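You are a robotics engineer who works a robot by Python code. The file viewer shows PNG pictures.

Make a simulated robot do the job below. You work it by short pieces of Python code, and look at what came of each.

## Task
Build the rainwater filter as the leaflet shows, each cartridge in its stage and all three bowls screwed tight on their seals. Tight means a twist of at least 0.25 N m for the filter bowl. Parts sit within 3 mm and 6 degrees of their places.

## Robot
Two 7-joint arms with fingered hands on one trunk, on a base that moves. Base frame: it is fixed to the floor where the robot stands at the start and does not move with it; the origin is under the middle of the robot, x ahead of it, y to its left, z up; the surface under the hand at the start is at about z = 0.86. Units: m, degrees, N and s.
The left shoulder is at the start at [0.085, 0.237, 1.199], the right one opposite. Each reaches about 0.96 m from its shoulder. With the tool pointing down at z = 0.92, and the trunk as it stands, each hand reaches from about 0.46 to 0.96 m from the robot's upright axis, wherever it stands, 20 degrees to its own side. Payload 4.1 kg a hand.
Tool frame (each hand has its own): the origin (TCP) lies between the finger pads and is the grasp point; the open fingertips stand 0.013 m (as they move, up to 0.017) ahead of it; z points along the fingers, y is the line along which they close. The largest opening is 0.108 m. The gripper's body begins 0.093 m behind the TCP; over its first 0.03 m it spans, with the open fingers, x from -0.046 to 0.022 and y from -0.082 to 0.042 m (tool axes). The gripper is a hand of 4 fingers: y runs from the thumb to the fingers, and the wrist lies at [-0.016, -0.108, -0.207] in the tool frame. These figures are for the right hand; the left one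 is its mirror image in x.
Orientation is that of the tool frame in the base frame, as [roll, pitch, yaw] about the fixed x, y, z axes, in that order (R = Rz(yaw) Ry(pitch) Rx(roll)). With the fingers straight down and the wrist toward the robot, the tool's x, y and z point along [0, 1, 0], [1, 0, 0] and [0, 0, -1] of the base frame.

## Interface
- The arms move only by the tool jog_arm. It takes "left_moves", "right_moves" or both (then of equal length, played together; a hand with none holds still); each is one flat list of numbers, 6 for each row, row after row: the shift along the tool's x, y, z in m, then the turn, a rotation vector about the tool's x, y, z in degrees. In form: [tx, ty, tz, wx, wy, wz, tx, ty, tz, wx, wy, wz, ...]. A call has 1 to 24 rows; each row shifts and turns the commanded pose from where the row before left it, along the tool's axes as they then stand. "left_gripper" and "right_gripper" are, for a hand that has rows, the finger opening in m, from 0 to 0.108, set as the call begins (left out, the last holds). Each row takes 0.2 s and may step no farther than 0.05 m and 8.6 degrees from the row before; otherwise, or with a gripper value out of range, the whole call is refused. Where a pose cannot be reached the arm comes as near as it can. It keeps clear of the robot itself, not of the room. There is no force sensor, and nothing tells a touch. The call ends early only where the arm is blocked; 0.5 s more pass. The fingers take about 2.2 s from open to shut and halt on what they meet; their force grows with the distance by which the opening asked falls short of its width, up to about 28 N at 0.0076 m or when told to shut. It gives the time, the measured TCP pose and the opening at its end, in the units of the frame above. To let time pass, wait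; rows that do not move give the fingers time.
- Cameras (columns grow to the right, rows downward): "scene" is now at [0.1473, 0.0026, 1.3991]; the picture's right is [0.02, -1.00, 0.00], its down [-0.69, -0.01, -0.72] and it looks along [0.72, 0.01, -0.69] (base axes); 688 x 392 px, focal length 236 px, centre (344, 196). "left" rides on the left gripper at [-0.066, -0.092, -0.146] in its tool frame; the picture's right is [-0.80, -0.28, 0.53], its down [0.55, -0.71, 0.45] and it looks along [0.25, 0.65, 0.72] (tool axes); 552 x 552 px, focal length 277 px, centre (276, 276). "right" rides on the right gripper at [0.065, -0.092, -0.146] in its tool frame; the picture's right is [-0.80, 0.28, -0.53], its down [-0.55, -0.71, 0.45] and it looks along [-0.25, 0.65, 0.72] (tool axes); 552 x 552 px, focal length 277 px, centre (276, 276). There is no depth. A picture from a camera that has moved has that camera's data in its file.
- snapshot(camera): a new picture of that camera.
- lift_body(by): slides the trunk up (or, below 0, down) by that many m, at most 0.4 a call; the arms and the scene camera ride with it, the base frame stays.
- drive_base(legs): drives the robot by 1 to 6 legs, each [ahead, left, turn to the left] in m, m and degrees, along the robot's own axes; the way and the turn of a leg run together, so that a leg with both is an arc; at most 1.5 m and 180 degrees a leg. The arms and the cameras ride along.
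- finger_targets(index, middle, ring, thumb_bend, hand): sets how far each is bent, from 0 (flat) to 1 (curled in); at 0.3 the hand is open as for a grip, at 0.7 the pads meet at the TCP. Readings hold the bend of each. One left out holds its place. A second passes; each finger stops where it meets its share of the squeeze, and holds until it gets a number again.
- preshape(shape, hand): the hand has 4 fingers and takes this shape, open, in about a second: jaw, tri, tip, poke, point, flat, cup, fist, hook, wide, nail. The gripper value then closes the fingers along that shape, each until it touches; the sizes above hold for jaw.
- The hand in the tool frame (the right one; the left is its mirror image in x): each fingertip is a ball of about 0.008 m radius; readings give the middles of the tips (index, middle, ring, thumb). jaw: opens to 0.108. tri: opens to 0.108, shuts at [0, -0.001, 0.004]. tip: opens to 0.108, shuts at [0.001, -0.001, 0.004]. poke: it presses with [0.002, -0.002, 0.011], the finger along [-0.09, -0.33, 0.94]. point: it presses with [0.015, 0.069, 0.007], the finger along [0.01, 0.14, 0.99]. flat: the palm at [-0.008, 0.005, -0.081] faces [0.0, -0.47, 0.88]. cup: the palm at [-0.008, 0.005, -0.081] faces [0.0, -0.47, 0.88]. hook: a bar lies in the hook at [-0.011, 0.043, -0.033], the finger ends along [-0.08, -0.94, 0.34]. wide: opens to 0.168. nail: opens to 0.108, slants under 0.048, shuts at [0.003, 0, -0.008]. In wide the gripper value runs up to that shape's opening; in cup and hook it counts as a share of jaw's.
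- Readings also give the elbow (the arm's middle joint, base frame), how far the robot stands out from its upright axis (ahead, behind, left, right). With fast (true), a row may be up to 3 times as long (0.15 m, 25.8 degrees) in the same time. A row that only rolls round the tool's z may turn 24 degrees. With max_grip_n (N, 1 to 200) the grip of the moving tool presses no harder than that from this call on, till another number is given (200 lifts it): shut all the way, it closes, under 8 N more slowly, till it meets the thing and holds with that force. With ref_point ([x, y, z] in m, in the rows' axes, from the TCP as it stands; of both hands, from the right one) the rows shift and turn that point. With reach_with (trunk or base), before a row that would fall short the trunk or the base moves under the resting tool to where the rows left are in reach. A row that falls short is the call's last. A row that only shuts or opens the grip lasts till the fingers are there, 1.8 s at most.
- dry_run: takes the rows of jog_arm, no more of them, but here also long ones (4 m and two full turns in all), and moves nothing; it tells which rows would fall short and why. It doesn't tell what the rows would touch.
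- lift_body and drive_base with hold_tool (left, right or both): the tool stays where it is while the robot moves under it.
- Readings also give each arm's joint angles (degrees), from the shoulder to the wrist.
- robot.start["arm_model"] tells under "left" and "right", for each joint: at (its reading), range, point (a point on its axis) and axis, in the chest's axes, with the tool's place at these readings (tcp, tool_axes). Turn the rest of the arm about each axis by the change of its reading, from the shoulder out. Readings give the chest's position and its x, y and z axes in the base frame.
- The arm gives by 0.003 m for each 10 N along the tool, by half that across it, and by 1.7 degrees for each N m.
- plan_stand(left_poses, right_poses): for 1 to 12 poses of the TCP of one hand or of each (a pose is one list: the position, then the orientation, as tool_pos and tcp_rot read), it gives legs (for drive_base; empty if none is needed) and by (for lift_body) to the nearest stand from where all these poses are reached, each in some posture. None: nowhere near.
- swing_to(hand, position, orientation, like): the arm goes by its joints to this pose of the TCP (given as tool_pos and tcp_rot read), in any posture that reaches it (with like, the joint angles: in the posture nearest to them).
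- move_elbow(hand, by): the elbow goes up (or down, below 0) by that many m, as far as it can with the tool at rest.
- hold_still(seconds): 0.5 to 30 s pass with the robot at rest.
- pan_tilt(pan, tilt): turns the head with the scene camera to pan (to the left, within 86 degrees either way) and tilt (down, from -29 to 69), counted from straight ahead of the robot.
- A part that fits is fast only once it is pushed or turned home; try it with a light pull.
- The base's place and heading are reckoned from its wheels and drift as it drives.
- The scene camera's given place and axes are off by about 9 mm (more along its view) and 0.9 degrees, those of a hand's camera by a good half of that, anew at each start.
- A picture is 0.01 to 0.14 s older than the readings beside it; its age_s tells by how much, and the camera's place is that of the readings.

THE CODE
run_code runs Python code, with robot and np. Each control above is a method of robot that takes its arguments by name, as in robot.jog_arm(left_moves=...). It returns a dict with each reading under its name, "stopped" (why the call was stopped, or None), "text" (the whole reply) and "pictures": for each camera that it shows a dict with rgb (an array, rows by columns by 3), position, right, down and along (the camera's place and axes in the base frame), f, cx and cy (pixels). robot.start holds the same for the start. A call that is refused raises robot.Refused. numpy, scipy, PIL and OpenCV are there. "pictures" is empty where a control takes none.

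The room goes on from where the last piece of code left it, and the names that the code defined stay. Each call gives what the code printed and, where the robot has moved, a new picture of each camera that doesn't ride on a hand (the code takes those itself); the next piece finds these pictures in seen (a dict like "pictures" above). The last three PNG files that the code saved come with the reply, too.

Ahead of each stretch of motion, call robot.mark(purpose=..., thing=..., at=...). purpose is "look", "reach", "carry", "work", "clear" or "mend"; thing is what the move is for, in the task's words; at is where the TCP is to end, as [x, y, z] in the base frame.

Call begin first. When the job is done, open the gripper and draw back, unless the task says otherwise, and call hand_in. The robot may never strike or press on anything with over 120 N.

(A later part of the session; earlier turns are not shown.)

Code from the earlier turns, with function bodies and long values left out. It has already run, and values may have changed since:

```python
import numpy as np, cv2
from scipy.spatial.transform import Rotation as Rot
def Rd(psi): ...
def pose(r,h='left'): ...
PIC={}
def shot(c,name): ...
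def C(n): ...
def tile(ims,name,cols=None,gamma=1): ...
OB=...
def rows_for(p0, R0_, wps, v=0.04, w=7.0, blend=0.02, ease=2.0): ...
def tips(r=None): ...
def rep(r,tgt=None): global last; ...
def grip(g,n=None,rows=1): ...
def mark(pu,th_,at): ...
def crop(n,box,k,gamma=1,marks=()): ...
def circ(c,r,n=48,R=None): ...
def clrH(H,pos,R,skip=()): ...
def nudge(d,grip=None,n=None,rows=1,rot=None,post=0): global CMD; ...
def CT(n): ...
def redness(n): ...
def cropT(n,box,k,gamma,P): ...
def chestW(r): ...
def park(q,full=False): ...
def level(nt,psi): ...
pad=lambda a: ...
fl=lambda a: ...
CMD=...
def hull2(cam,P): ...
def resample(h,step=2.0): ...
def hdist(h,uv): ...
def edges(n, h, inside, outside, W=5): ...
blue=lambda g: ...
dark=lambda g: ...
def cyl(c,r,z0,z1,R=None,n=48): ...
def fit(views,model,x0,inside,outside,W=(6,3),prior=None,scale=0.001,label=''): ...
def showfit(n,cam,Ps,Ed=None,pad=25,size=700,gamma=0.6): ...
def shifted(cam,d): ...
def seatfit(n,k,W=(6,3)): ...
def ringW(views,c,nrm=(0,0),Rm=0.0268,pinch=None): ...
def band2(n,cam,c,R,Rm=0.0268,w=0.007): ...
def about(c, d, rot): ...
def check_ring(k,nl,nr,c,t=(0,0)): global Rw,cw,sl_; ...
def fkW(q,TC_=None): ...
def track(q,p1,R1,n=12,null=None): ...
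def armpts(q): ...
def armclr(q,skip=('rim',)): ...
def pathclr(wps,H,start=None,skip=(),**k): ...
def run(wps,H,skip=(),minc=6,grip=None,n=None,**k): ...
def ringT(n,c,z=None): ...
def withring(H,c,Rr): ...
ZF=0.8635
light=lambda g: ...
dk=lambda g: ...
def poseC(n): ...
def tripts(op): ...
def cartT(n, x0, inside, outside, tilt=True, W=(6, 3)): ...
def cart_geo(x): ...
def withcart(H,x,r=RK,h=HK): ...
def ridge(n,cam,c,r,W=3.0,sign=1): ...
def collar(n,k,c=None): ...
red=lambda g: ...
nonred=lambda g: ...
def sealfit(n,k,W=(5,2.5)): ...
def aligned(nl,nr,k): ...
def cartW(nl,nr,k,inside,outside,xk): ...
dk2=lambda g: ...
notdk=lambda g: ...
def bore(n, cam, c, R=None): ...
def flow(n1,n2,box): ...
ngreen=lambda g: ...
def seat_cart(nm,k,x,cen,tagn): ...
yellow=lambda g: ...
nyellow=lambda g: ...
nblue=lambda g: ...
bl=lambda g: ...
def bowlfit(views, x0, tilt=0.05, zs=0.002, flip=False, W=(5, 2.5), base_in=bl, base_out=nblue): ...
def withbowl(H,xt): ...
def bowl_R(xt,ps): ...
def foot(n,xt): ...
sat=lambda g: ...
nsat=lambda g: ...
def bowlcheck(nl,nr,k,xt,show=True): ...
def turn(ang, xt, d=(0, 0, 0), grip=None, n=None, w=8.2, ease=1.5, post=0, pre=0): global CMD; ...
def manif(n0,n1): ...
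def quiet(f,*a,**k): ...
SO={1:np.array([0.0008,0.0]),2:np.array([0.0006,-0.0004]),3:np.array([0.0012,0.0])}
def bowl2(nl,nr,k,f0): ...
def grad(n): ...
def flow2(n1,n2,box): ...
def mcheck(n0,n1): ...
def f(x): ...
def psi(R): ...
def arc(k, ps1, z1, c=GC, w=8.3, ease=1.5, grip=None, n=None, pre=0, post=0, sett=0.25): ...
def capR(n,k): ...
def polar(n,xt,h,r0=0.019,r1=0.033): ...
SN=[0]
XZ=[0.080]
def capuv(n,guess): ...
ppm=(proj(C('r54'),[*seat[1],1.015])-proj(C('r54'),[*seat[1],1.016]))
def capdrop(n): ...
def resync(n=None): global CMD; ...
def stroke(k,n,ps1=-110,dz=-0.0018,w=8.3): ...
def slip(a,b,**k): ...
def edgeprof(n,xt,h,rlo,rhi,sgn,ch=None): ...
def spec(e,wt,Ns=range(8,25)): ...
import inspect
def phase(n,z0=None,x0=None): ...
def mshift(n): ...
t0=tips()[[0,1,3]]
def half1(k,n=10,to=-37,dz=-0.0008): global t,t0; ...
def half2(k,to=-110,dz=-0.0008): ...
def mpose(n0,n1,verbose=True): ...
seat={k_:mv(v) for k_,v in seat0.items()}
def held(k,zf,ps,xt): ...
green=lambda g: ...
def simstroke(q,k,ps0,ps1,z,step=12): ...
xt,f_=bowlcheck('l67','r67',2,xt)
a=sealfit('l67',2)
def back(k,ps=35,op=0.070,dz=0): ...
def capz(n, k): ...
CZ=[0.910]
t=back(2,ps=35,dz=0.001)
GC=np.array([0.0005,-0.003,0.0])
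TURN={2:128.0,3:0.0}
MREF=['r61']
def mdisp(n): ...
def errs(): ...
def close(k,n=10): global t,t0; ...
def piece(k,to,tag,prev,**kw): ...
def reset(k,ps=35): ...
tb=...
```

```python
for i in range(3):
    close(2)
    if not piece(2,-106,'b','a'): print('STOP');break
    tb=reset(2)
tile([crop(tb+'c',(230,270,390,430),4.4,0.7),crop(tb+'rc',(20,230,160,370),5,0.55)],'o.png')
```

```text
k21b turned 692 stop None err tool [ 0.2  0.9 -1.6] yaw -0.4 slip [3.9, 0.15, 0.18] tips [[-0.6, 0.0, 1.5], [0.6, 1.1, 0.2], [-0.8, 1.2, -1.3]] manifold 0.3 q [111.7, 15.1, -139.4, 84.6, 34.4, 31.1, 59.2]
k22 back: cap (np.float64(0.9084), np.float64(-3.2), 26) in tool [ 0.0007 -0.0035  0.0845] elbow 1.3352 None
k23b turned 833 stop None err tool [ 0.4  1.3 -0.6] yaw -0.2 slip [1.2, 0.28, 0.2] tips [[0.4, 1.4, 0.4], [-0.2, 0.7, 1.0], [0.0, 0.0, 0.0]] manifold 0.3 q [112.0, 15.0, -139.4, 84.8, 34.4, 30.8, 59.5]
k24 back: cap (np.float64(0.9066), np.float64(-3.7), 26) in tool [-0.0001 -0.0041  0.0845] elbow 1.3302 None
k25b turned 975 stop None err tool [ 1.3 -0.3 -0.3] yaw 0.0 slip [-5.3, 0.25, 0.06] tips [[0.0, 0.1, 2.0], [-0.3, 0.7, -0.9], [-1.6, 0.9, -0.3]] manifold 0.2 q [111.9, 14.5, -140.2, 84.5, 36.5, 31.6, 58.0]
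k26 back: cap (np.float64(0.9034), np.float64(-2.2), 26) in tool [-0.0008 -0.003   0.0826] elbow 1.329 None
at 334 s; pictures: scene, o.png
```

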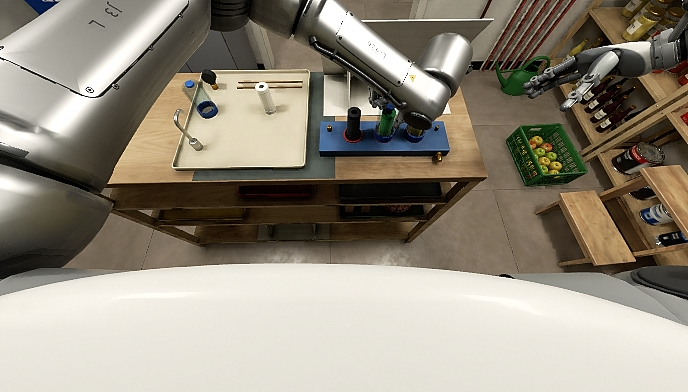

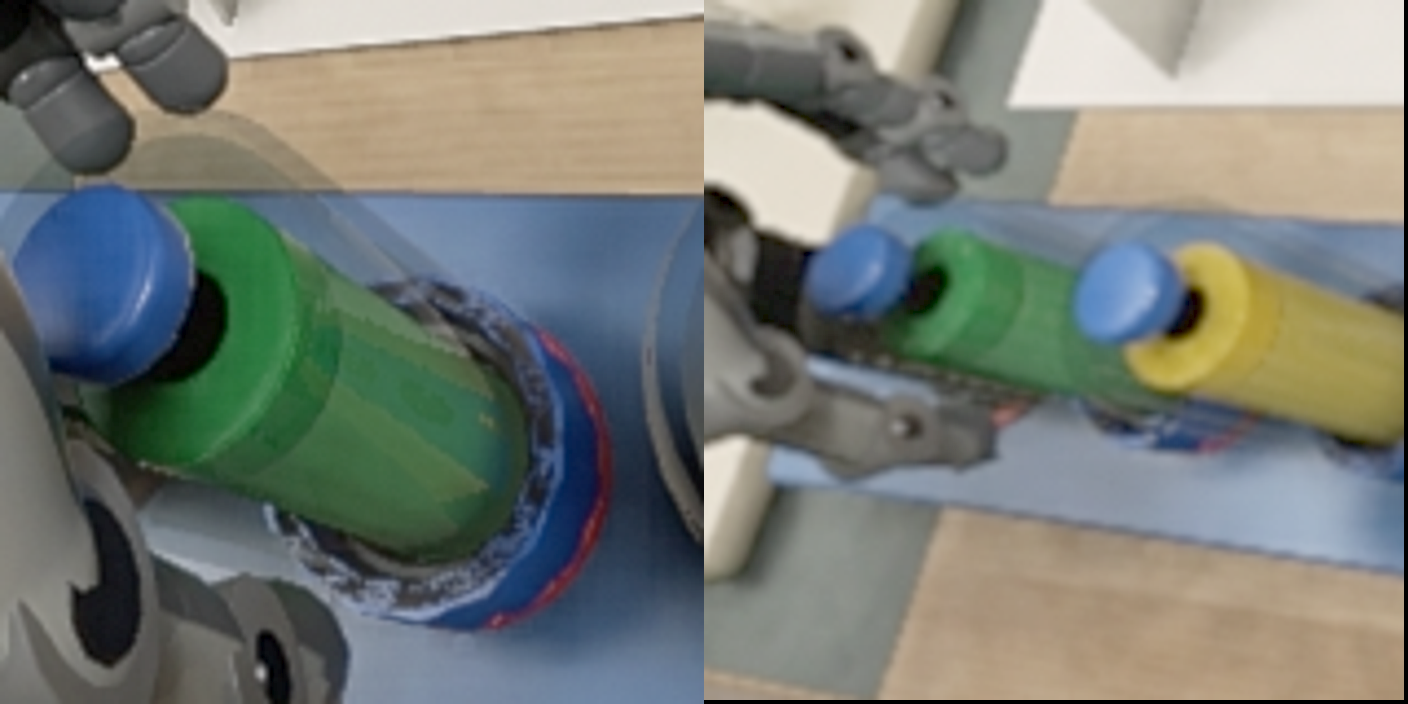

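```python
close(2,n=12);prev='a'
for to,tag in ((-20,'m'),(-48,'n'),(-76,'o'),(-104,'p')):
    ok=piece(2,to,tag,prev);prev=tag
    if not ok: break
tile([crop(t+x,(280,315,385,425),6.4,0.55) for x in('a',prev)],'o.png')
```

```text
k27m turned 1030 stop None err tool [0.1 1.9 0.2] yaw -0.3 slip [2.5, 0.23, 0.15] tips [[0.0, 0.0, 0.0], [1.4, 0.3, 0.5], [-0.1, -1.0, 0.1]] manifold 0.3 q [96.6, 22.1, -109.2, 108.0, 40.8, -58.1, 110.1]
k27n turned 1058 stop None err tool [ 0.8  1.9 -0.2] yaw -0.1 slip [-0.9, 0.15, 0.2] tips [[0.4, 0.3, 1.5], [1.4, 0.3, 0.5], [0.7, -0.1, 0.2]] manifold 0.3 q [97.6, 26.6, -112.7, 106.2, 37.2, -34.9, 87.6]
k27o turned 1086 stop None err tool [ 4.3  2.4 -1.5] yaw 0.3 slip [8.5, 0.2, 0.2] tips [[0.7, 1.1, 1.1], [1.1, -1.0, -0.1], [1.2, 0.7, -0.3]] manifold 0.5 q [105.0, 24.3, -123.8, 99.4, 44.5, -5.0, 64.6]
k27p turned 1114 stop None err tool [ 5.2  0.8 -2.2] yaw 0.8 slip [8.9, 0.2, 0.19] tips [[2.5, 2.5, 0.4], [0.6, -3.8, -0.9], [0.5, 4.1, -1.7]] manifold 2.4 q [111.9, 15.5, -139.0, 86.0, 37.6, 28.4, 58.4]
at 342 s; pictures: scene, o.png
```

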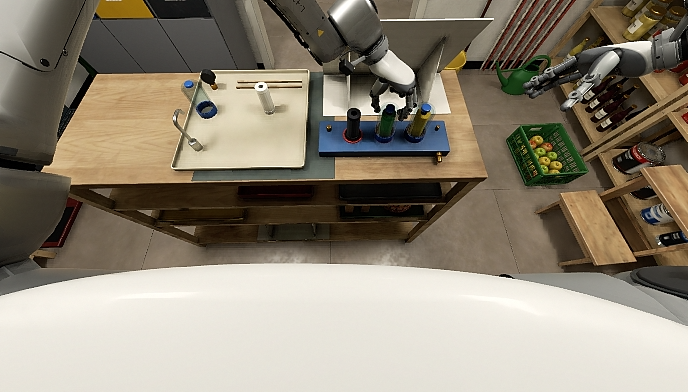

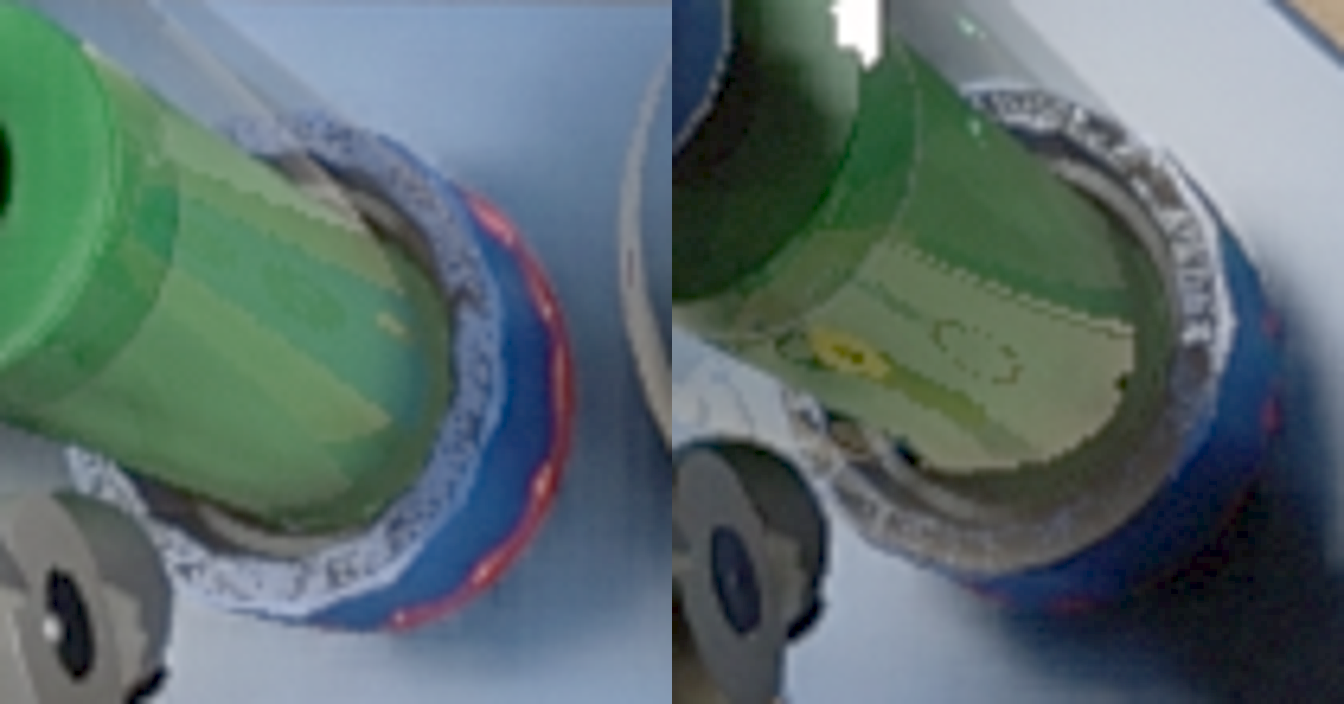

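```python
R=Rd(-114);p=np.r_[seat[2]-(R@GC)[:2],CMD[0][2]];print(pathclr([(p,R)],tripts(0.046),skip=('c2','rim'),w=4))
mpose('r61',t+'rp')
piece(2,-114,'q','p',grip=0.0,n=19,pre=2,w=4);mpose('r61',t+'rq');qL=np.array(last['left_joint angles']);pL=pose(last);print(tips())
tile([crop(t+x,(280,315,385,425),6.4,0.55) for x in'pq'],'o.png')
```

```text
rows 5 hand (13, 'A', array([ 0.577, -0.132,  0.981])) arm (39, 'leaf3', array([ 0.577, -0.132,  0.981])) q [ 112.   12. -143.   78.   33.   40.   56.]
13
manifold shift mm [-1.52  1.1 ] turn 0.23 res 1.1 5
k27q turned 1124 stop None err tool [ 6.2  0.8 -3.5] yaw 1.3 slip [2.8, 0.19, 0.27] tips [[3.0, 3.5, 0.9], [2.2, -5.3, -1.0], [-0.3, 6.7, -0.7]] manifold 3.5 q [109.4, 14.5, -138.5, 79.0, 27.0, 36.6, 60.2]
manifold shift mm [-2.36  1.59] turn 0.27 res 1.53 5
[[-0.0074  0.0313  0.0049]
 [ 0.011   0.0227  0.0034]
 [ 0.0267 -0.0047 -0.0711]
 [ 0.0033 -0.0309  0.0024]]
at 344 s; pictures: scene, o.png
```

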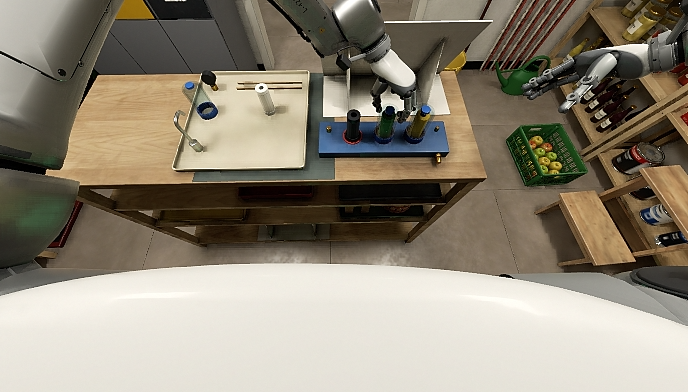

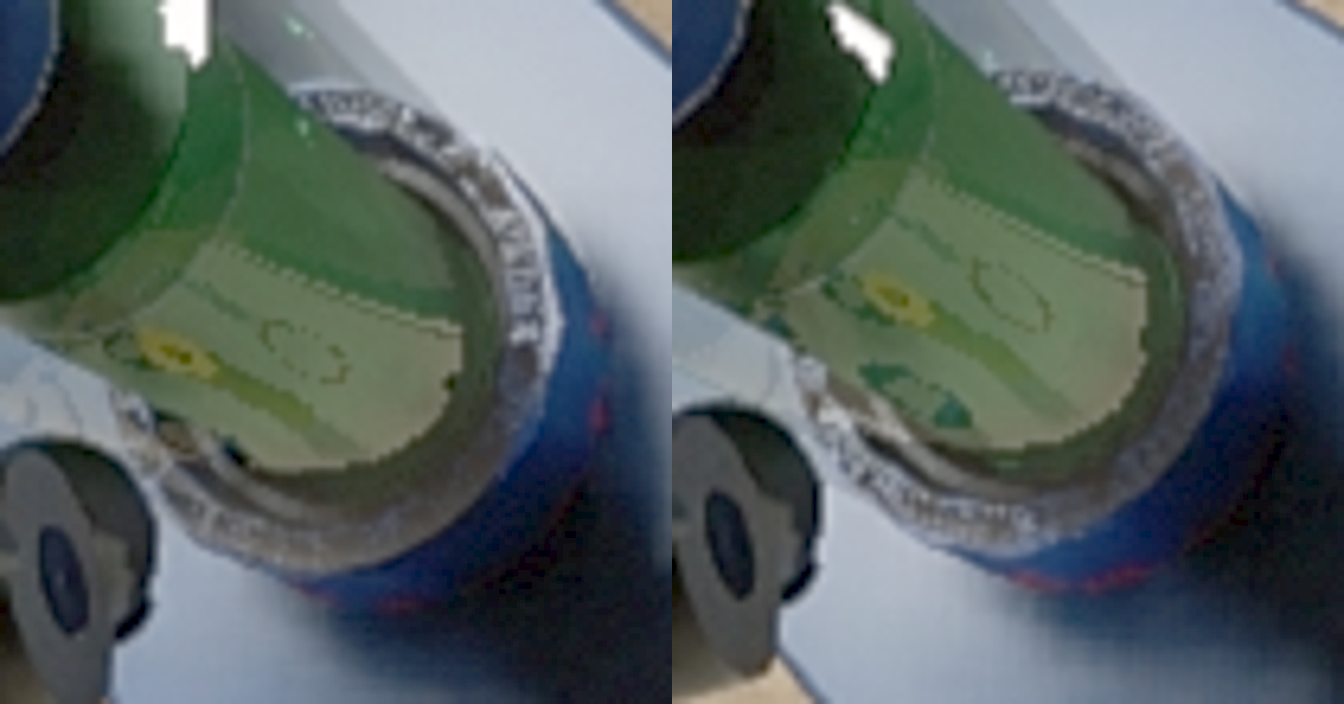

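```python
mark('clear','bowl',CMD[0]+[0,0,0.07])
grip(0.070);shot('left','l68');shot('right','r68');print(errs(),np.array(last['left_joint angles'])-qL);mv=mpose('r61','r68')
xt_,f_=bowlcheck('l68','r68',2,np.array([0.0,-0.003,XZ[0],0,0]))
```

```text
t 345.6 stop None p [ 0.5759 -0.1327  0.9816] rpy [179.9  -0.4 -24.1] grip 0.0697 q [109.1, 14.0, -138.9, 78.4, 26.4, 37.9, 60.0] elb [0.458 0.163 1.41 ] err [-1.1 -1.   0.3] [-0.25 -0.32 -0.1 ]
[[-0.0105  0.0433  0.0054]
 [ 0.0088  0.0434  0.0029]
 [ 0.0274 -0.0079 -0.0597]
 [ 0.0046 -0.0432  0.0019]] [0.44, 0.44, 0.95, 0.45]
(array([-0.6,  1.4, -0.3]), -0.1) [-0.3 -0.5 -0.4 -0.6 -0.6  1.3 -0.2]
manifold shift mm [-0.09 -0.11] turn -0.0 res 0.16 5
bowl [-0.0003 -0.0008  0.0825] [-0.3  0. ] [22, 43] 0.31
foot [ 0.5772 -0.1311  0.8975] by reading [ 0.5764 -0.1322  0.8991] tilt [-0.5 -0.2]
at 346 s; pictures: scene, o.png
```

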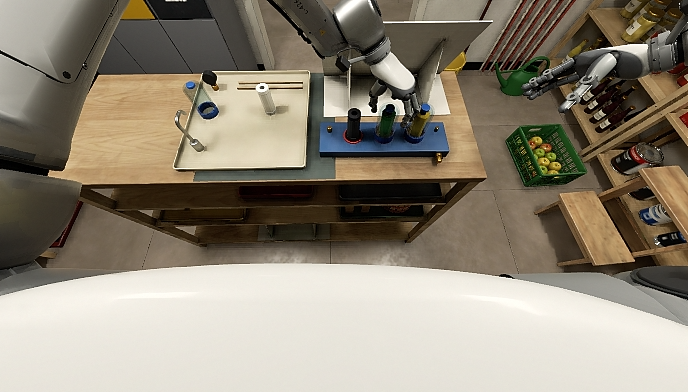

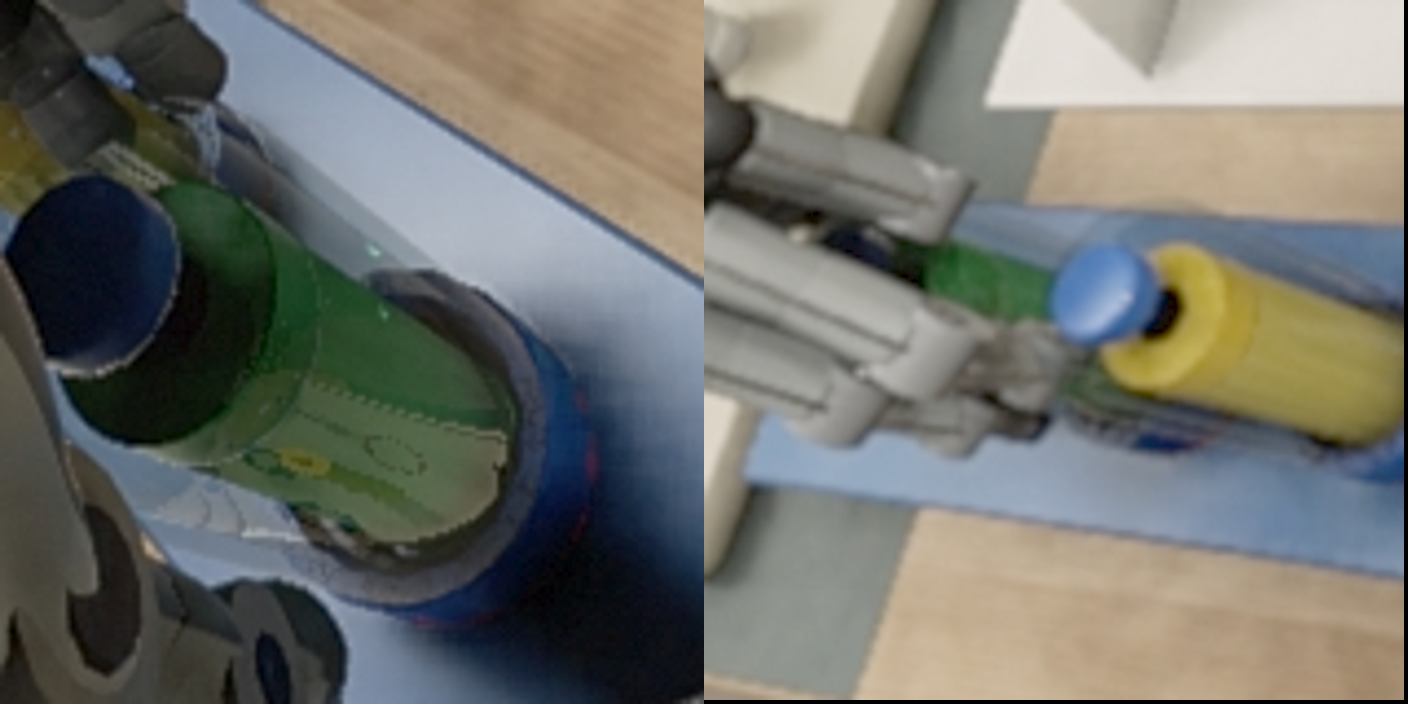

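```python
def wrench(nL,nF,K):
    qL=np.array(PIC[nL]['read']['left_joint angles']);qF=np.array(PIC[nF]['read']['left_joint angles']);p,R,P,A=fkW(qF);p2,R2,_,_=fkW(qL)
    J=np.vstack([np.cross(A,p-P).T,A.T]);dq=np.radians(qL-qF)
    M=np.c_[J[:3].T@R,J[3:].T@np.array([0,0,1.])]/K[:,None];x,res,_,_=np.linalg.lstsq(M,dq,rcond=None);cov=np.linalg.inv(M.T@M)*np.radians(0.08)**2
    print(nL,'dq',(qL-qF).round(1),'fk d tool',(R.T@(p2-p)*1000).round(1),'rot tool',np.degrees(R.T@Rot.from_matrix(R2@R.T).as_rotvec()).round(2),'| F',x[:3].round(1),'tz',x[3].round(2),'+-',np.sqrt(np.diag(cov)).round(2),'res',np.degrees(M@x-dq).round(2))
for K in ([300,300,150,150,34,34,34],[1000,1000,500,500,100,100,100],[1000,1000,500,500,100,100,34],[600,600,600,300,60,60,60]):
    print(K)
    wrench('k13b','l60',np.array(K,float));wrench('k27q','l68',np.array(K,float))
for a_,b_ in (('k13b','l60'),('k27q','l68')):
    print(PIC[a_]['read']['chest position'],PIC[b_]['read']['chest position'],(poseC(a_)[1].T@(poseC(a_)[0]-poseC(b_)[0])*1000).round(1))
```

```text
[300, 300, 150, 150, 34, 34, 34]
k13b dq [ 0.   0.2  0.1 -0.1 -0.4 -0.6  0.4] fk d tool [ 4.9  0.9 -1.7] rot tool [-0.19  0.49 -0.7 ] | F [ 1.1  0.1 -1.7] tz 0.2 +- [0.19 0.82 0.76 0.05] res [ 0.16  0.04  0.06 -0.24  0.3   0.12 -0.17]
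k27q dq [ 0.3  0.5  0.4  0.6  0.6 -1.3  0.2] fk d tool [ 4.2 -0.3 -4.2] rot tool [-0.09  0.64 -1.36] | F [2.2 1.5 2.1] tz 0.31 +- [0.26 0.43 0.51 0.04] res [-0.38 -0.57 -0.33 -0.83  0.06  0.3   0.08]
[1000, 1000, 500, 500, 100, 100, 100]
k13b dq [ 0.   0.2  0.1 -0.1 -0.4 -0.6  0.4] fk d tool [ 4.9  0.9 -1.7] rot tool [-0.19  0.49 -0.7 ] | F [ 3.6  1.  -5.3] tz 0.63 +- [0.59 2.67 2.52 0.14] res [ 0.16  0.03  0.07 -0.24  0.26  0.1  -0.16]
k27q dq [ 0.3  0.5  0.4  0.6  0.6 -1.3  0.2] fk d tool [ 4.2 -0.3 -4.2] rot tool [-0.09  0.64 -1.36] | F [6.8 4.5 6.3] tz 0.9 +- [0.78 1.42 1.65 0.13] res [-0.38 -0.57 -0.34 -0.81  0.06  0.26  0.06]
[1000, 1000, 500, 500, 100, 100, 34]
k13b dq [ 0.   0.2  0.1 -0.1 -0.4 -0.6  0.4] fk d tool [ 4.9  0.9 -1.7] rot tool [-0.19  0.49 -0.7 ] | F [ 4.  -0.2 -5.6] tz 0.39 +- [0.54 2.6  2.52 0.06] res [ 0.16  0.04  0.04 -0.21  0.23  0.1  -0.04]
k27q dq [ 0.3  0.5  0.4  0.6  0.6 -1.3  0.2] fk d tool [ 4.2 -0.3 -4.2] rot tool [-0.09  0.64 -1.36] | F [8.1 5.2 6.5] tz 0.56 +- [0.62 1.39 1.65 0.06] res [-0.35 -0.59 -0.28 -0.85  0.    0.25  0.04]
[600, 600, 600, 300, 60, 60, 60]
k13b dq [ 0.   0.2  0.1 -0.1 -0.4 -0.6  0.4] fk d tool [ 4.9  0.9 -1.7] rot tool [-0.19  0.49 -0.7 ] | F [ 2.1 -0.1 -4.4] tz 0.41 +- [0.36 1.68 1.75 0.09] res [ 0.2   0.05  0.02 -0.23  0.24  0.12 -0.13]
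k27q dq [ 0.3  0.5  0.4  0.6  0.6 -1.3  0.2] fk d tool [ 4.2 -0.3 -4.2] rot tool [-0.09  0.64 -1.36] | F [3.4 1.2 3.4] tz 0.61 +- [0.52 1.   1.   0.08] res [-0.38 -0.5  -0.43 -0.81 -0.02  0.23  0.12]
[1.2546, 0.1886, 1.2984] [1.2587, 0.1899, 1.2988] [ 7.6  0.8 -0.5]
[1.2557, 0.1928, 1.296] [1.2583, 0.1889, 1.2963] [ 8.8  0.8 -4.9]
at 346 s; pictures: none, as the robot has not moved
```

```python
OB['B']=(*seat[2],0.028,1.012)
bC=np.array([0.6855,0.4325]);H=tripts(0.078)
for ps in range(-45,46,15):
    R=Rd(ps);p=np.r_[bC-(R@GC)[:2],ZF+0.086];print(ps,clrH(H,p,R,('bowlC',)))
R=Rd(-15);p0=CMD[0].copy();hv=np.r_[bC-(R@GC)[:2],1.005]
w1=[(p0+[0,0,0.066],CMD[1])]
w2=[(np.array([0.572,-0.07,1.058]),Rd(-80)),(np.array([0.575,0.14,1.062]),Rd(-40)),(hv+[-0.02,-0.04,0.04],R),(hv,R)]
V=[0.025,0.048,0.048,0.048,0.03]
print(pathclr(w1+w2,tripts(0.072),skip=('B','c2'),v=V))
rows=rows_for(*CMD,w1+w2,v=V);print(len(rows),robot.dry_run(left_moves=fl(rows[:24]))['text'])
p,R_=CMD;q=last['left_joint angles']
for r in rows:
    p=p+R_@r[:3];R_=R_@Rot.from_rotvec(r[3:],degrees=True).as_matrix();q=track(q,p,R_,3);print(p.round(3),round(psi(R_)),q.round(),clrH(tripts(0.072),p,R_))
```

```text
-45 (36, 'gauge')
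-30 (26, 'gauge')
-15 (20, 'gauge')
0 (21, 'gauge')
15 (20, 'gauge')
30 (24, 'gauge')
45 (34, 'gauge')
rows 23 hand (9, 'A', array([ 0.577, -0.132,  0.984])) arm (36, 'leaf3', array([ 0.577, -0.132,  0.987])) q [ 102.   72. -144.   96.   43.   -2.   76.]
9
23 every row is in reach
left fingertips at the last pose, as now bent (base frame): [[0.516, -0.191, 0.999], [0.51, -0.209, 1.0], [0.554, -0.242, 1.064], [0.594, -0.231, 1.002]]
[ 0.577 -0.132  0.987] -114 [ 110.   14. -140.   77.   27.   40.   61.] (1, 'B')
[ 0.577 -0.132  1.006] -114 [ 112.   15. -139.   78.   27.   41.   62.] (2, 'B')
[ 0.577 -0.132  1.031] -114 [ 115.   16. -139.   79.   27.   42.   63.] (9, 'B')
[ 0.577 -0.127  1.047] -112 [ 116.   17. -139.   82.   27.   41.   65.] (23, 'B')
[ 0.576 -0.115  1.05 ] -105 [ 117.   21. -138.   88.   29.   34.   67.] (23, 'B')
[ 0.575 -0.102  1.052] -98 [ 118.   24. -137.   93.   31.   27.   68.] (25, 'B')
[ 0.574 -0.09   1.055] -91 [ 118.   27. -136.   99.   33.   20.   70.] (27, 'B')
[ 0.573 -0.077  1.057] -84 [ 117.   31. -134.  103.   35.   13.   72.] (29, 'B')
[ 0.572 -0.054  1.058] -77 [ 116.   35. -133.  108.   35.    5.   73.] (31, 'B')
[ 0.573 -0.018  1.059] -70 [ 115.   41. -132.  113.   35.   -1.   75.] (48, 'B')
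[0.573 0.019 1.06 ] -63 [ 113.   47. -131.  117.   34.   -7.   76.] (54, 'c3')
[0.574 0.055 1.06 ] -56 [ 112.   53. -130.  121.   33.  -12.   79.] (65, 'c3')
[0.574 0.091 1.061] -49 [ 111.   58. -131.  124.   32.  -17.   81.] (80, 'leaf0')
[0.576 0.128 1.062] -42 [ 110.   63. -131.  126.   32.  -21.   83.] (91, 'leaf0')
[0.586 0.17  1.06 ] -37 [ 110.   67. -133.  126.   32.  -21.   83.] (107, 'leaf0')
[0.603 0.214 1.057] -33 [ 110.   70. -135.  123.   33.  -19.   82.] (89, 'white')
[0.619 0.259 1.054] -28 [ 110.   72. -138.  120.   35.  -17.   81.] (78, 'white')
[0.636 0.303 1.051] -24 [ 110.   74. -141.  116.   37.  -14.   79.] (80, 'white')
[0.652 0.348 1.048] -19 [ 110.   74. -143.  111.   40.  -12.   79.] (72, 'tap5')
[0.667 0.388 1.042] -15 [ 109.   74. -145.  106.   43.   -9.   78.] (52, 'tap5')
[0.678 0.412 1.025] -15 [ 106.   73. -145.  101.   43.   -5.   77.] (37, 'bowlC')
[0.686 0.426 1.01 ] -15 [ 103.   73. -144.   97.   43.   -3.   77.] (21, 'bowlC')
[0.688 0.431 1.005] -15 [ 102.   72. -144.   96.   43.   -2.   76.] (16, 'bowlC')
at 346 s; pictures: scene
```

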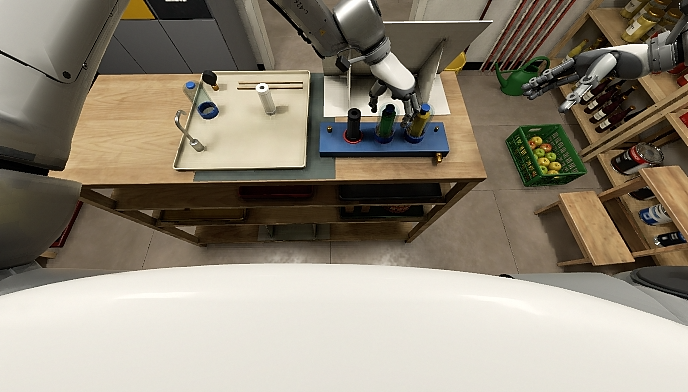

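```python
def simpath(wps,H,V,step=3,**k):
    rows=rows_for(*CMD,wps,v=V,**k);p,R_=CMD;q=last['left_joint angles']
    for i,r in enumerate(rows):
        p=p+R_@r[:3];R_=R_@Rot.from_rotvec(r[3:],degrees=True).as_matrix();q=track(q,p,R_,3)
        if i%step==step-1 or i==len(rows)-1: print(i,p.round(3),round(psi(R_)),q.round(),clrH(H,p,R_),armclr(q))
R=Rd(12);hv=np.r_[bC-(R@GC)[:2],1.005]
w2=[(np.array([0.572,-0.09,1.058]),Rd(-70)),(np.array([0.575,0.14,1.062]),Rd(-20)),(hv+[-0.02,-0.04,0.04],R),(hv,R)]
simpath(w1+w2,tripts(0.072),V,w=8.3)
print([ (k_,clrH(tripts(0.076),np.r_[hv[:2],ZF+0.086],R,tuple(x for x in ('bowlC','gauge','tap','rim') if x!=k_))) for k_ in ('gauge','tap')])
```

```text
2 [ 0.577 -0.132  1.03 ] -114 [ 115.   16. -139.   79.   27.   42.   63.] (9, 'B') (56, 'leaf2')
5 [ 0.575 -0.114  1.052] -95 [ 118.   23. -136.   94.   32.   24.   70.] (24, 'B') (96, 'leaf7')
8 [ 0.572 -0.087  1.058] -71 [ 116.   32. -129.  108.   38.   -2.   78.] (30, 'B') (121, 'leaf5')
11 [0.573 0.019 1.06 ] -46 [ 110.   49. -125.  122.   34.  -25.   89.] (55, 'c3') (139, 'leaf0')
14 [0.576 0.132 1.062] -22 [ 108.   62. -127.  131.   32.  -40.  101.] (92, 'leaf0') (184, 'leaf0')
17 [0.62  0.262 1.054] -4 [ 106.   72. -131.  125.   35.  -39.  101.] (78, 'white') (213, 'tap1')
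20 [0.668 0.39  1.041] 12 [ 104.   75. -134.  112.   43.  -36.  100.] (50, 'bowlC') (162, 'tap5')
23 [0.689 0.433 1.005] 12 [  98.   74. -134.  103.   41.  -28.   99.] (16, 'bowlC') (126, 'tap5')
[('gauge', (21, 'gauge')), ('tap', (35, 'tap5'))]
at 346 s; pictures: none, as the robot has not moved
```

```python
mark('reach','bowl',np.r_[hv[:2],ZF+0.086])
run(w1+w2,tripts(0.076),skip=('B','c2'),v=V,w=8.3,grip=0.076,minc=5);shot('left','l70');shot('right','r70');shot('scene','s70')
xb,ims=bowlfit([('l70',C('l70'))],[*bC,ZF,0,0],tilt=.001,zs=.0003);mv=mpose('r61','r70');print(capz('r70',2))
tile(ims+[crop('l70',(100,150,500,550),1.75,0.7)],'o1.png');crop('r70',(0,220,280,400),4,0.7).save('o2.png')
```

```text
rows 24 hand (8, 'A', array([ 0.577, -0.132,  0.984])) arm (36, 'leaf3', array([ 0.577, -0.132,  0.987])) q [  98.   74. -133.  103.   41.  -29.   98.]
t 351.5 stop None p [0.6925 0.4332 1.0042] rpy [179.7   0.2 101.7] grip 0.0744 q [89.6, 76.7, -120.9, 103.6, 42.9, -33.8, 91.4] elb [0.306 0.54  1.392] err [ 3.9  0.5 -0.8] [-0.13 -0.33 -0.3 ]
bowl [0.6872 0.4295 0.8657] [0.3 0. ] [87, 57] 0.23
manifold shift mm [-0.08  0.02] turn -0.02 res 0.09 5
(np.float64(0.9042), np.float64(-3.9), 26)
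at 352 s; pictures: scene, o1.png, o2.png
```

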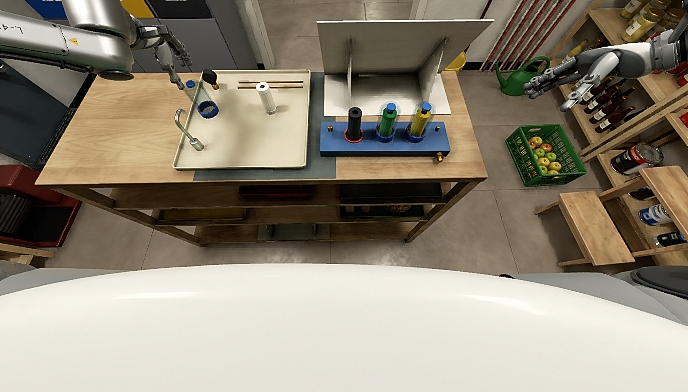

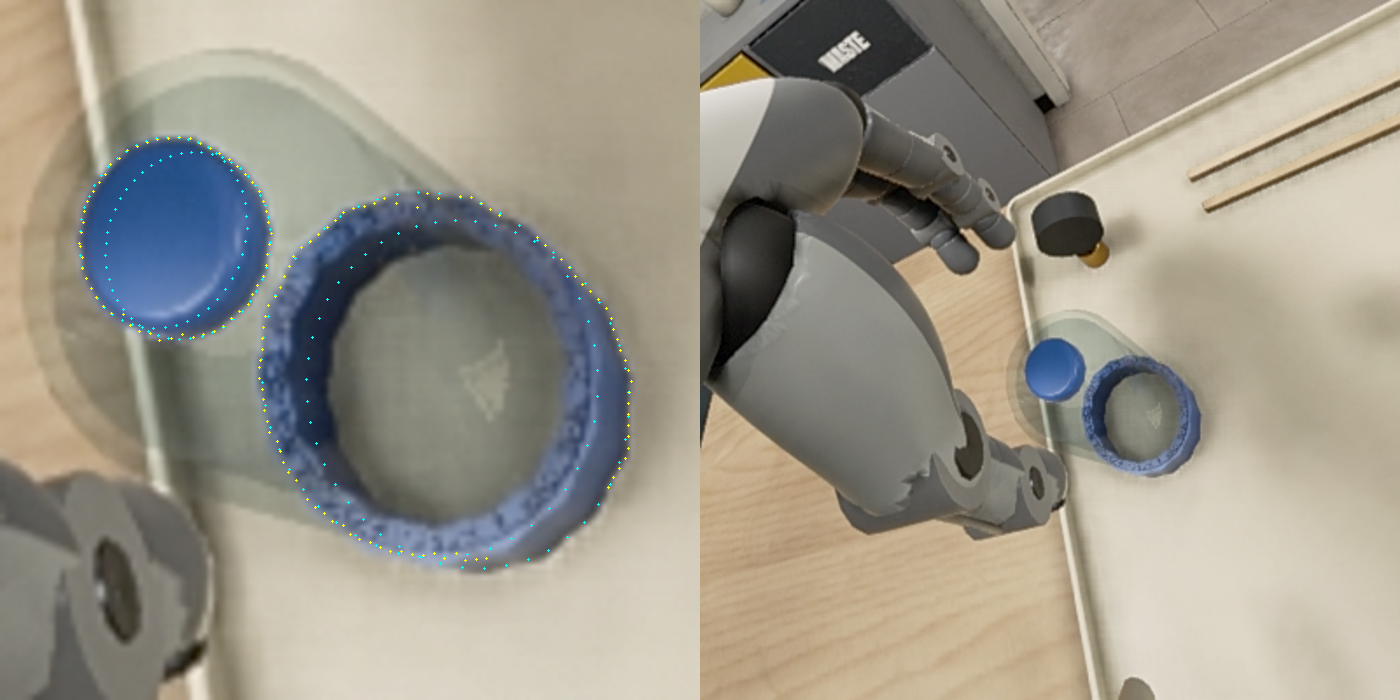

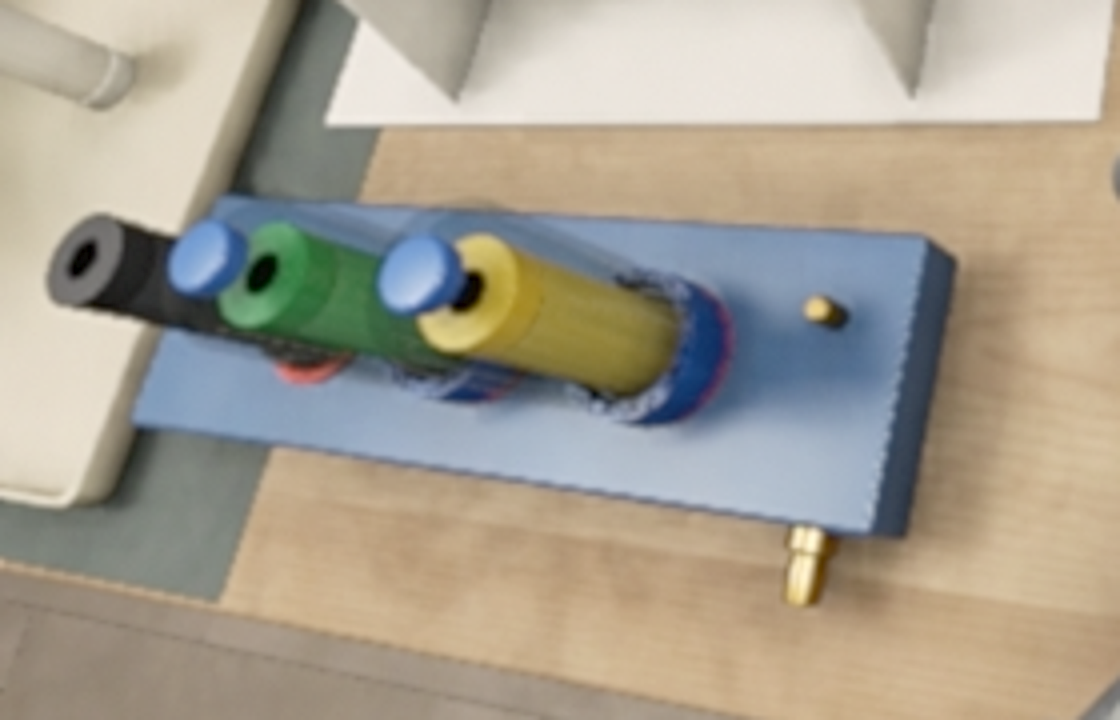

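```python
pc,Rc=poseC('l70');print(pc,CMD[0],Rc.T@(xb[:3]-pc))
R=Rd(12);tg=np.r_[xb[:2]-(R@GC)[:2],ZF+0.086]-np.array([0.002,0.0025,0])
run([(tg,R)],tripts(0.076),skip=('bowlC',),v=0.022)
shot('left','l71');xt,ims=bowlfit([('l71',CT('l71'))],[.001,-.002,.084,0,0],flip=True)
tile(ims+[crop('l71',(150,200,450,500),2.3,0.7)],'o1.png')
```

```text
[0.6919 0.4319 1.0044] [0.6885 0.4326 1.005 ] [-0.0011 -0.0058  0.1386]
rows 5 hand (21, 'gauge', array([0.688, 0.427, 0.95 ])) arm (72, 'tap5', array([0.688, 0.427, 0.95 ])) q [  82.   73. -119.  100.   36.  -33.   97.]
t 352.9 stop None p [0.6923 0.4251 0.9475] rpy [179.7   0.1 101.7] grip 0.0744 q [81.5, 73.0, -118.4, 99.7, 34.1, -32.5, 98.6] elb [0.321 0.538 1.354] err [ 4.1 -2.  -2. ] [-0.04 -0.31 -0.3 ]
bowl [ 0.0049 -0.004   0.082 ] [0.2 0.4] [105, 45] 0.31
at 353 s; pictures: scene, o1.png
```

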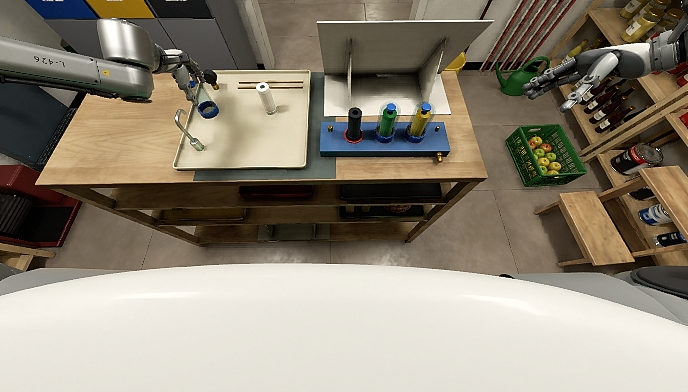

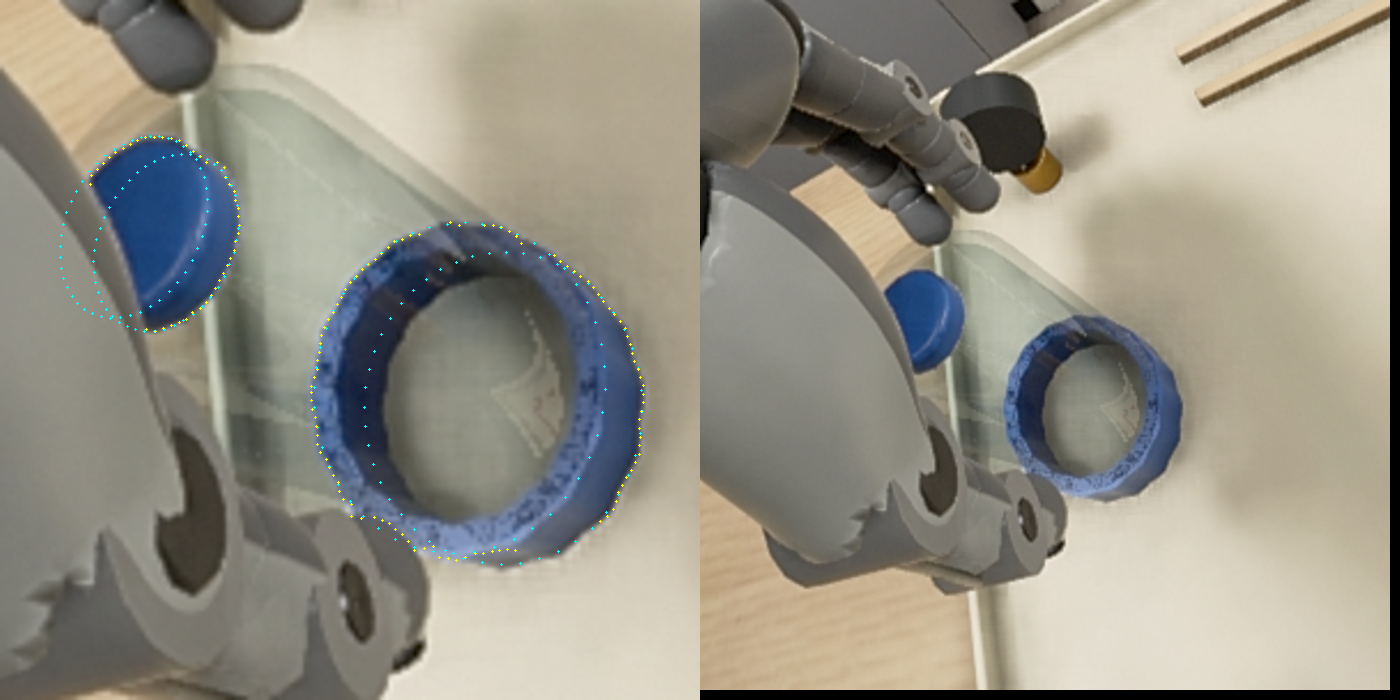

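```python
d=CMD[1]@np.array([0.0043,-0.0015,-0.0015]);nudge(d,grip=0.0,n=12,rows=1,post=7)
shot('left','l72');xt,ims=bowlfit([('l72',CT('l72'))],[.000,-.003,.084,0,0],flip=True);print(tips())
tile(ims+[crop('l72',(150,200,450,500),2.3,0.7)],'o1.png')
OB.pop('bowlC',None);xtC=xt.copy();Hc=withbowl(tripts(0.048),xt);p0=CMD[0].copy()
wps=[(p0+[0,0,0.05],CMD[1]),(np.array([0.675,0.36,1.07]),Rd(8)),(np.array([0.60,0.14,1.098]),Rd(2)),(np.array([0.582,0.02,1.098]),Rd(0)),held(3,1.005,0,xt)]
V=[0.025,0.04,0.045,0.045,0.03]
print(pathclr(wps,Hc,skip=('rim','c3'),v=V));simpath(wps,Hc,V)
```

```text
t 355.0 stop None p [0.6907 0.4292 0.9488] rpy [179.7   0.2 101.7] grip 0.0489 q [81.6, 73.5, -118.5, 99.8, 34.2, -32.2, 98.2] elb [0.321 0.541 1.355] err [ 4.9 -1.8 -2.2] [-0.13 -0.33 -0.3 ]
moved [-1.6  4.   1.3] tips [-0.0104  0.0312  0.0045  0.0029 -0.0349  0.0035]
bowl [ 0.0003 -0.0005  0.0837] [0.1 0.5] [84, 58] 0.32
[[-0.0104  0.0312  0.0045]
 [ 0.0086  0.0311  0.0043]
 [ 0.0268 -0.0073 -0.065 ]
 [ 0.0029 -0.0349  0.0035]]
rows 17 hand (32, 'B', array([ 0.577, -0.04 ,  1.089])) arm (79, 'tap5', array([0.686, 0.431, 0.957])) q [ 108.   35. -107.  123.   56.  -69.  121.]
32
2 [0.685 0.427 0.999] 12 [  89.   76. -121.  104.   42.  -34.   92.] (49, 'tap5') (119, 'tap5')
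5 [0.67  0.346 1.07 ] 8 [ 100.   76. -121.  115.   49.  -43.   90.] (74, 'white') (200, 'tap5')
8 [0.629 0.225 1.087] 4 [ 103.   69. -117.  126.   47.  -54.  102.] (45, 'white') (206, 'leaf0')
11 [0.594 0.1   1.098] 1 [ 107.   55. -112.  130.   50.  -63.  113.] (71, 'leaf0') (173, 'leaf0')
14 [ 0.58  -0.012  1.093] 0 [ 108.   39. -108.  125.   55.  -68.  120.] (8, 'c3') (178, 'leaf3')
16 [ 0.577 -0.04   1.089] 0 [ 108.   35. -107.  123.   56.  -69.  121.] (2, 'c3') (180, 'leaf4')
at 355 s; pictures: scene, o1.png
```

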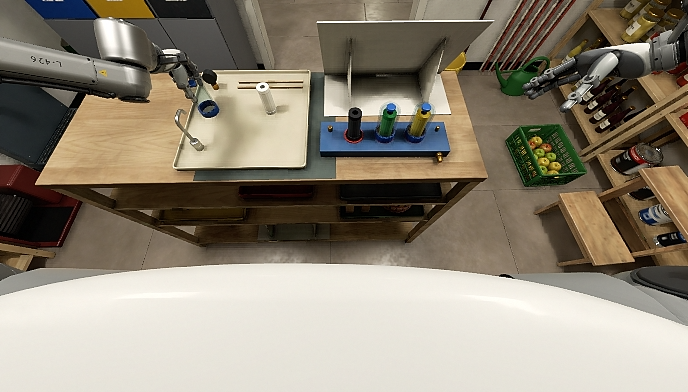

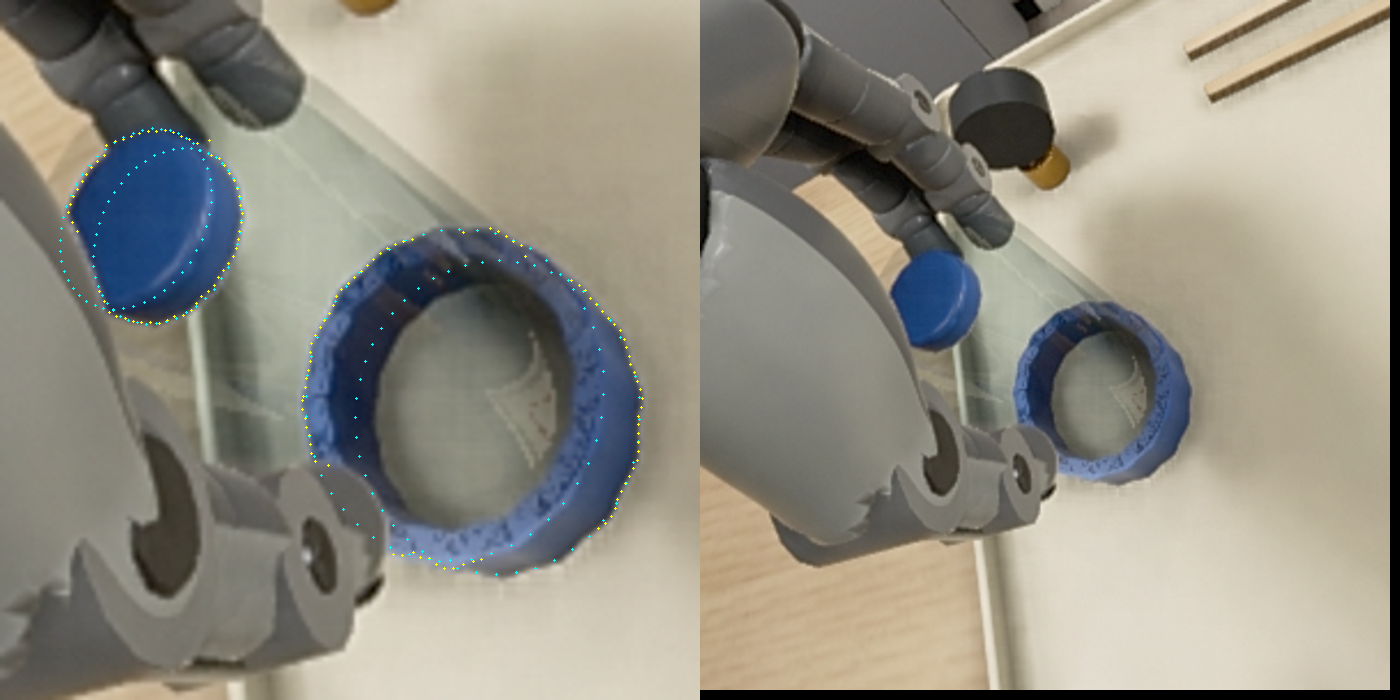

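```python
mark('carry','bowl',held(3,0.910,30,xt)[0])
run(wps,Hc,skip=('rim','c3'),v=V);shot('left','l73');shot('right','r73')
xt,ims=bowlfit([('l73',CT('l73'))],xtC,flip=True,base_in=sat,base_out=nsat,W=(3,2),zs=0.0005)
f_=foot('l73',xt);a=sealfit('l73',3)-SO[3];print('foot',f_,seat[3],a);pc,Rc=poseC('l73');ax=-Rc@Rot.from_rotvec([xt[3],xt[4],0]).as_matrix()[:,2];print('axis',ax)
tile([crop('l73',(230,270,390,430),4.4,0.6,marks=[(circ(np.r_[a,0.99],0.0175,30),'red')]),crop('r73',(0,180,160,340),4.4,0.6)],'o1.png')
```

```text
rows 17 hand (32, 'B', array([ 0.577, -0.04 ,  1.089])) arm (79, 'tap5', array([0.686, 0.431, 0.957])) q [ 108.   35. -107.  123.   56.  -69.  121.]
t 358.9 stop None p [ 0.5797 -0.0391  1.0888] rpy [179.8   0.6  89.9] grip 0.0476 q [108.1, 35.6, -106.6, 123.1, 55.5, -69.0, 121.6] elb [0.45  0.289 1.449] err [2.2 0.5 0.1] [-0.08 -0.05 -0.1 ]
bowl [-0.0018 -0.0013  0.0836] [ 0.4 -0.6] [81, 58] 0.35
seal l73 3 [ 0.577  -0.0383] [61] med 0.24
foot [ 0.5787 -0.0403  1.0045] [ 0.5772 -0.0401] [ 0.5758 -0.0383]
axis [0.0025 0.0212 0.9998]
at 359 s; pictures: scene, o1.png
```

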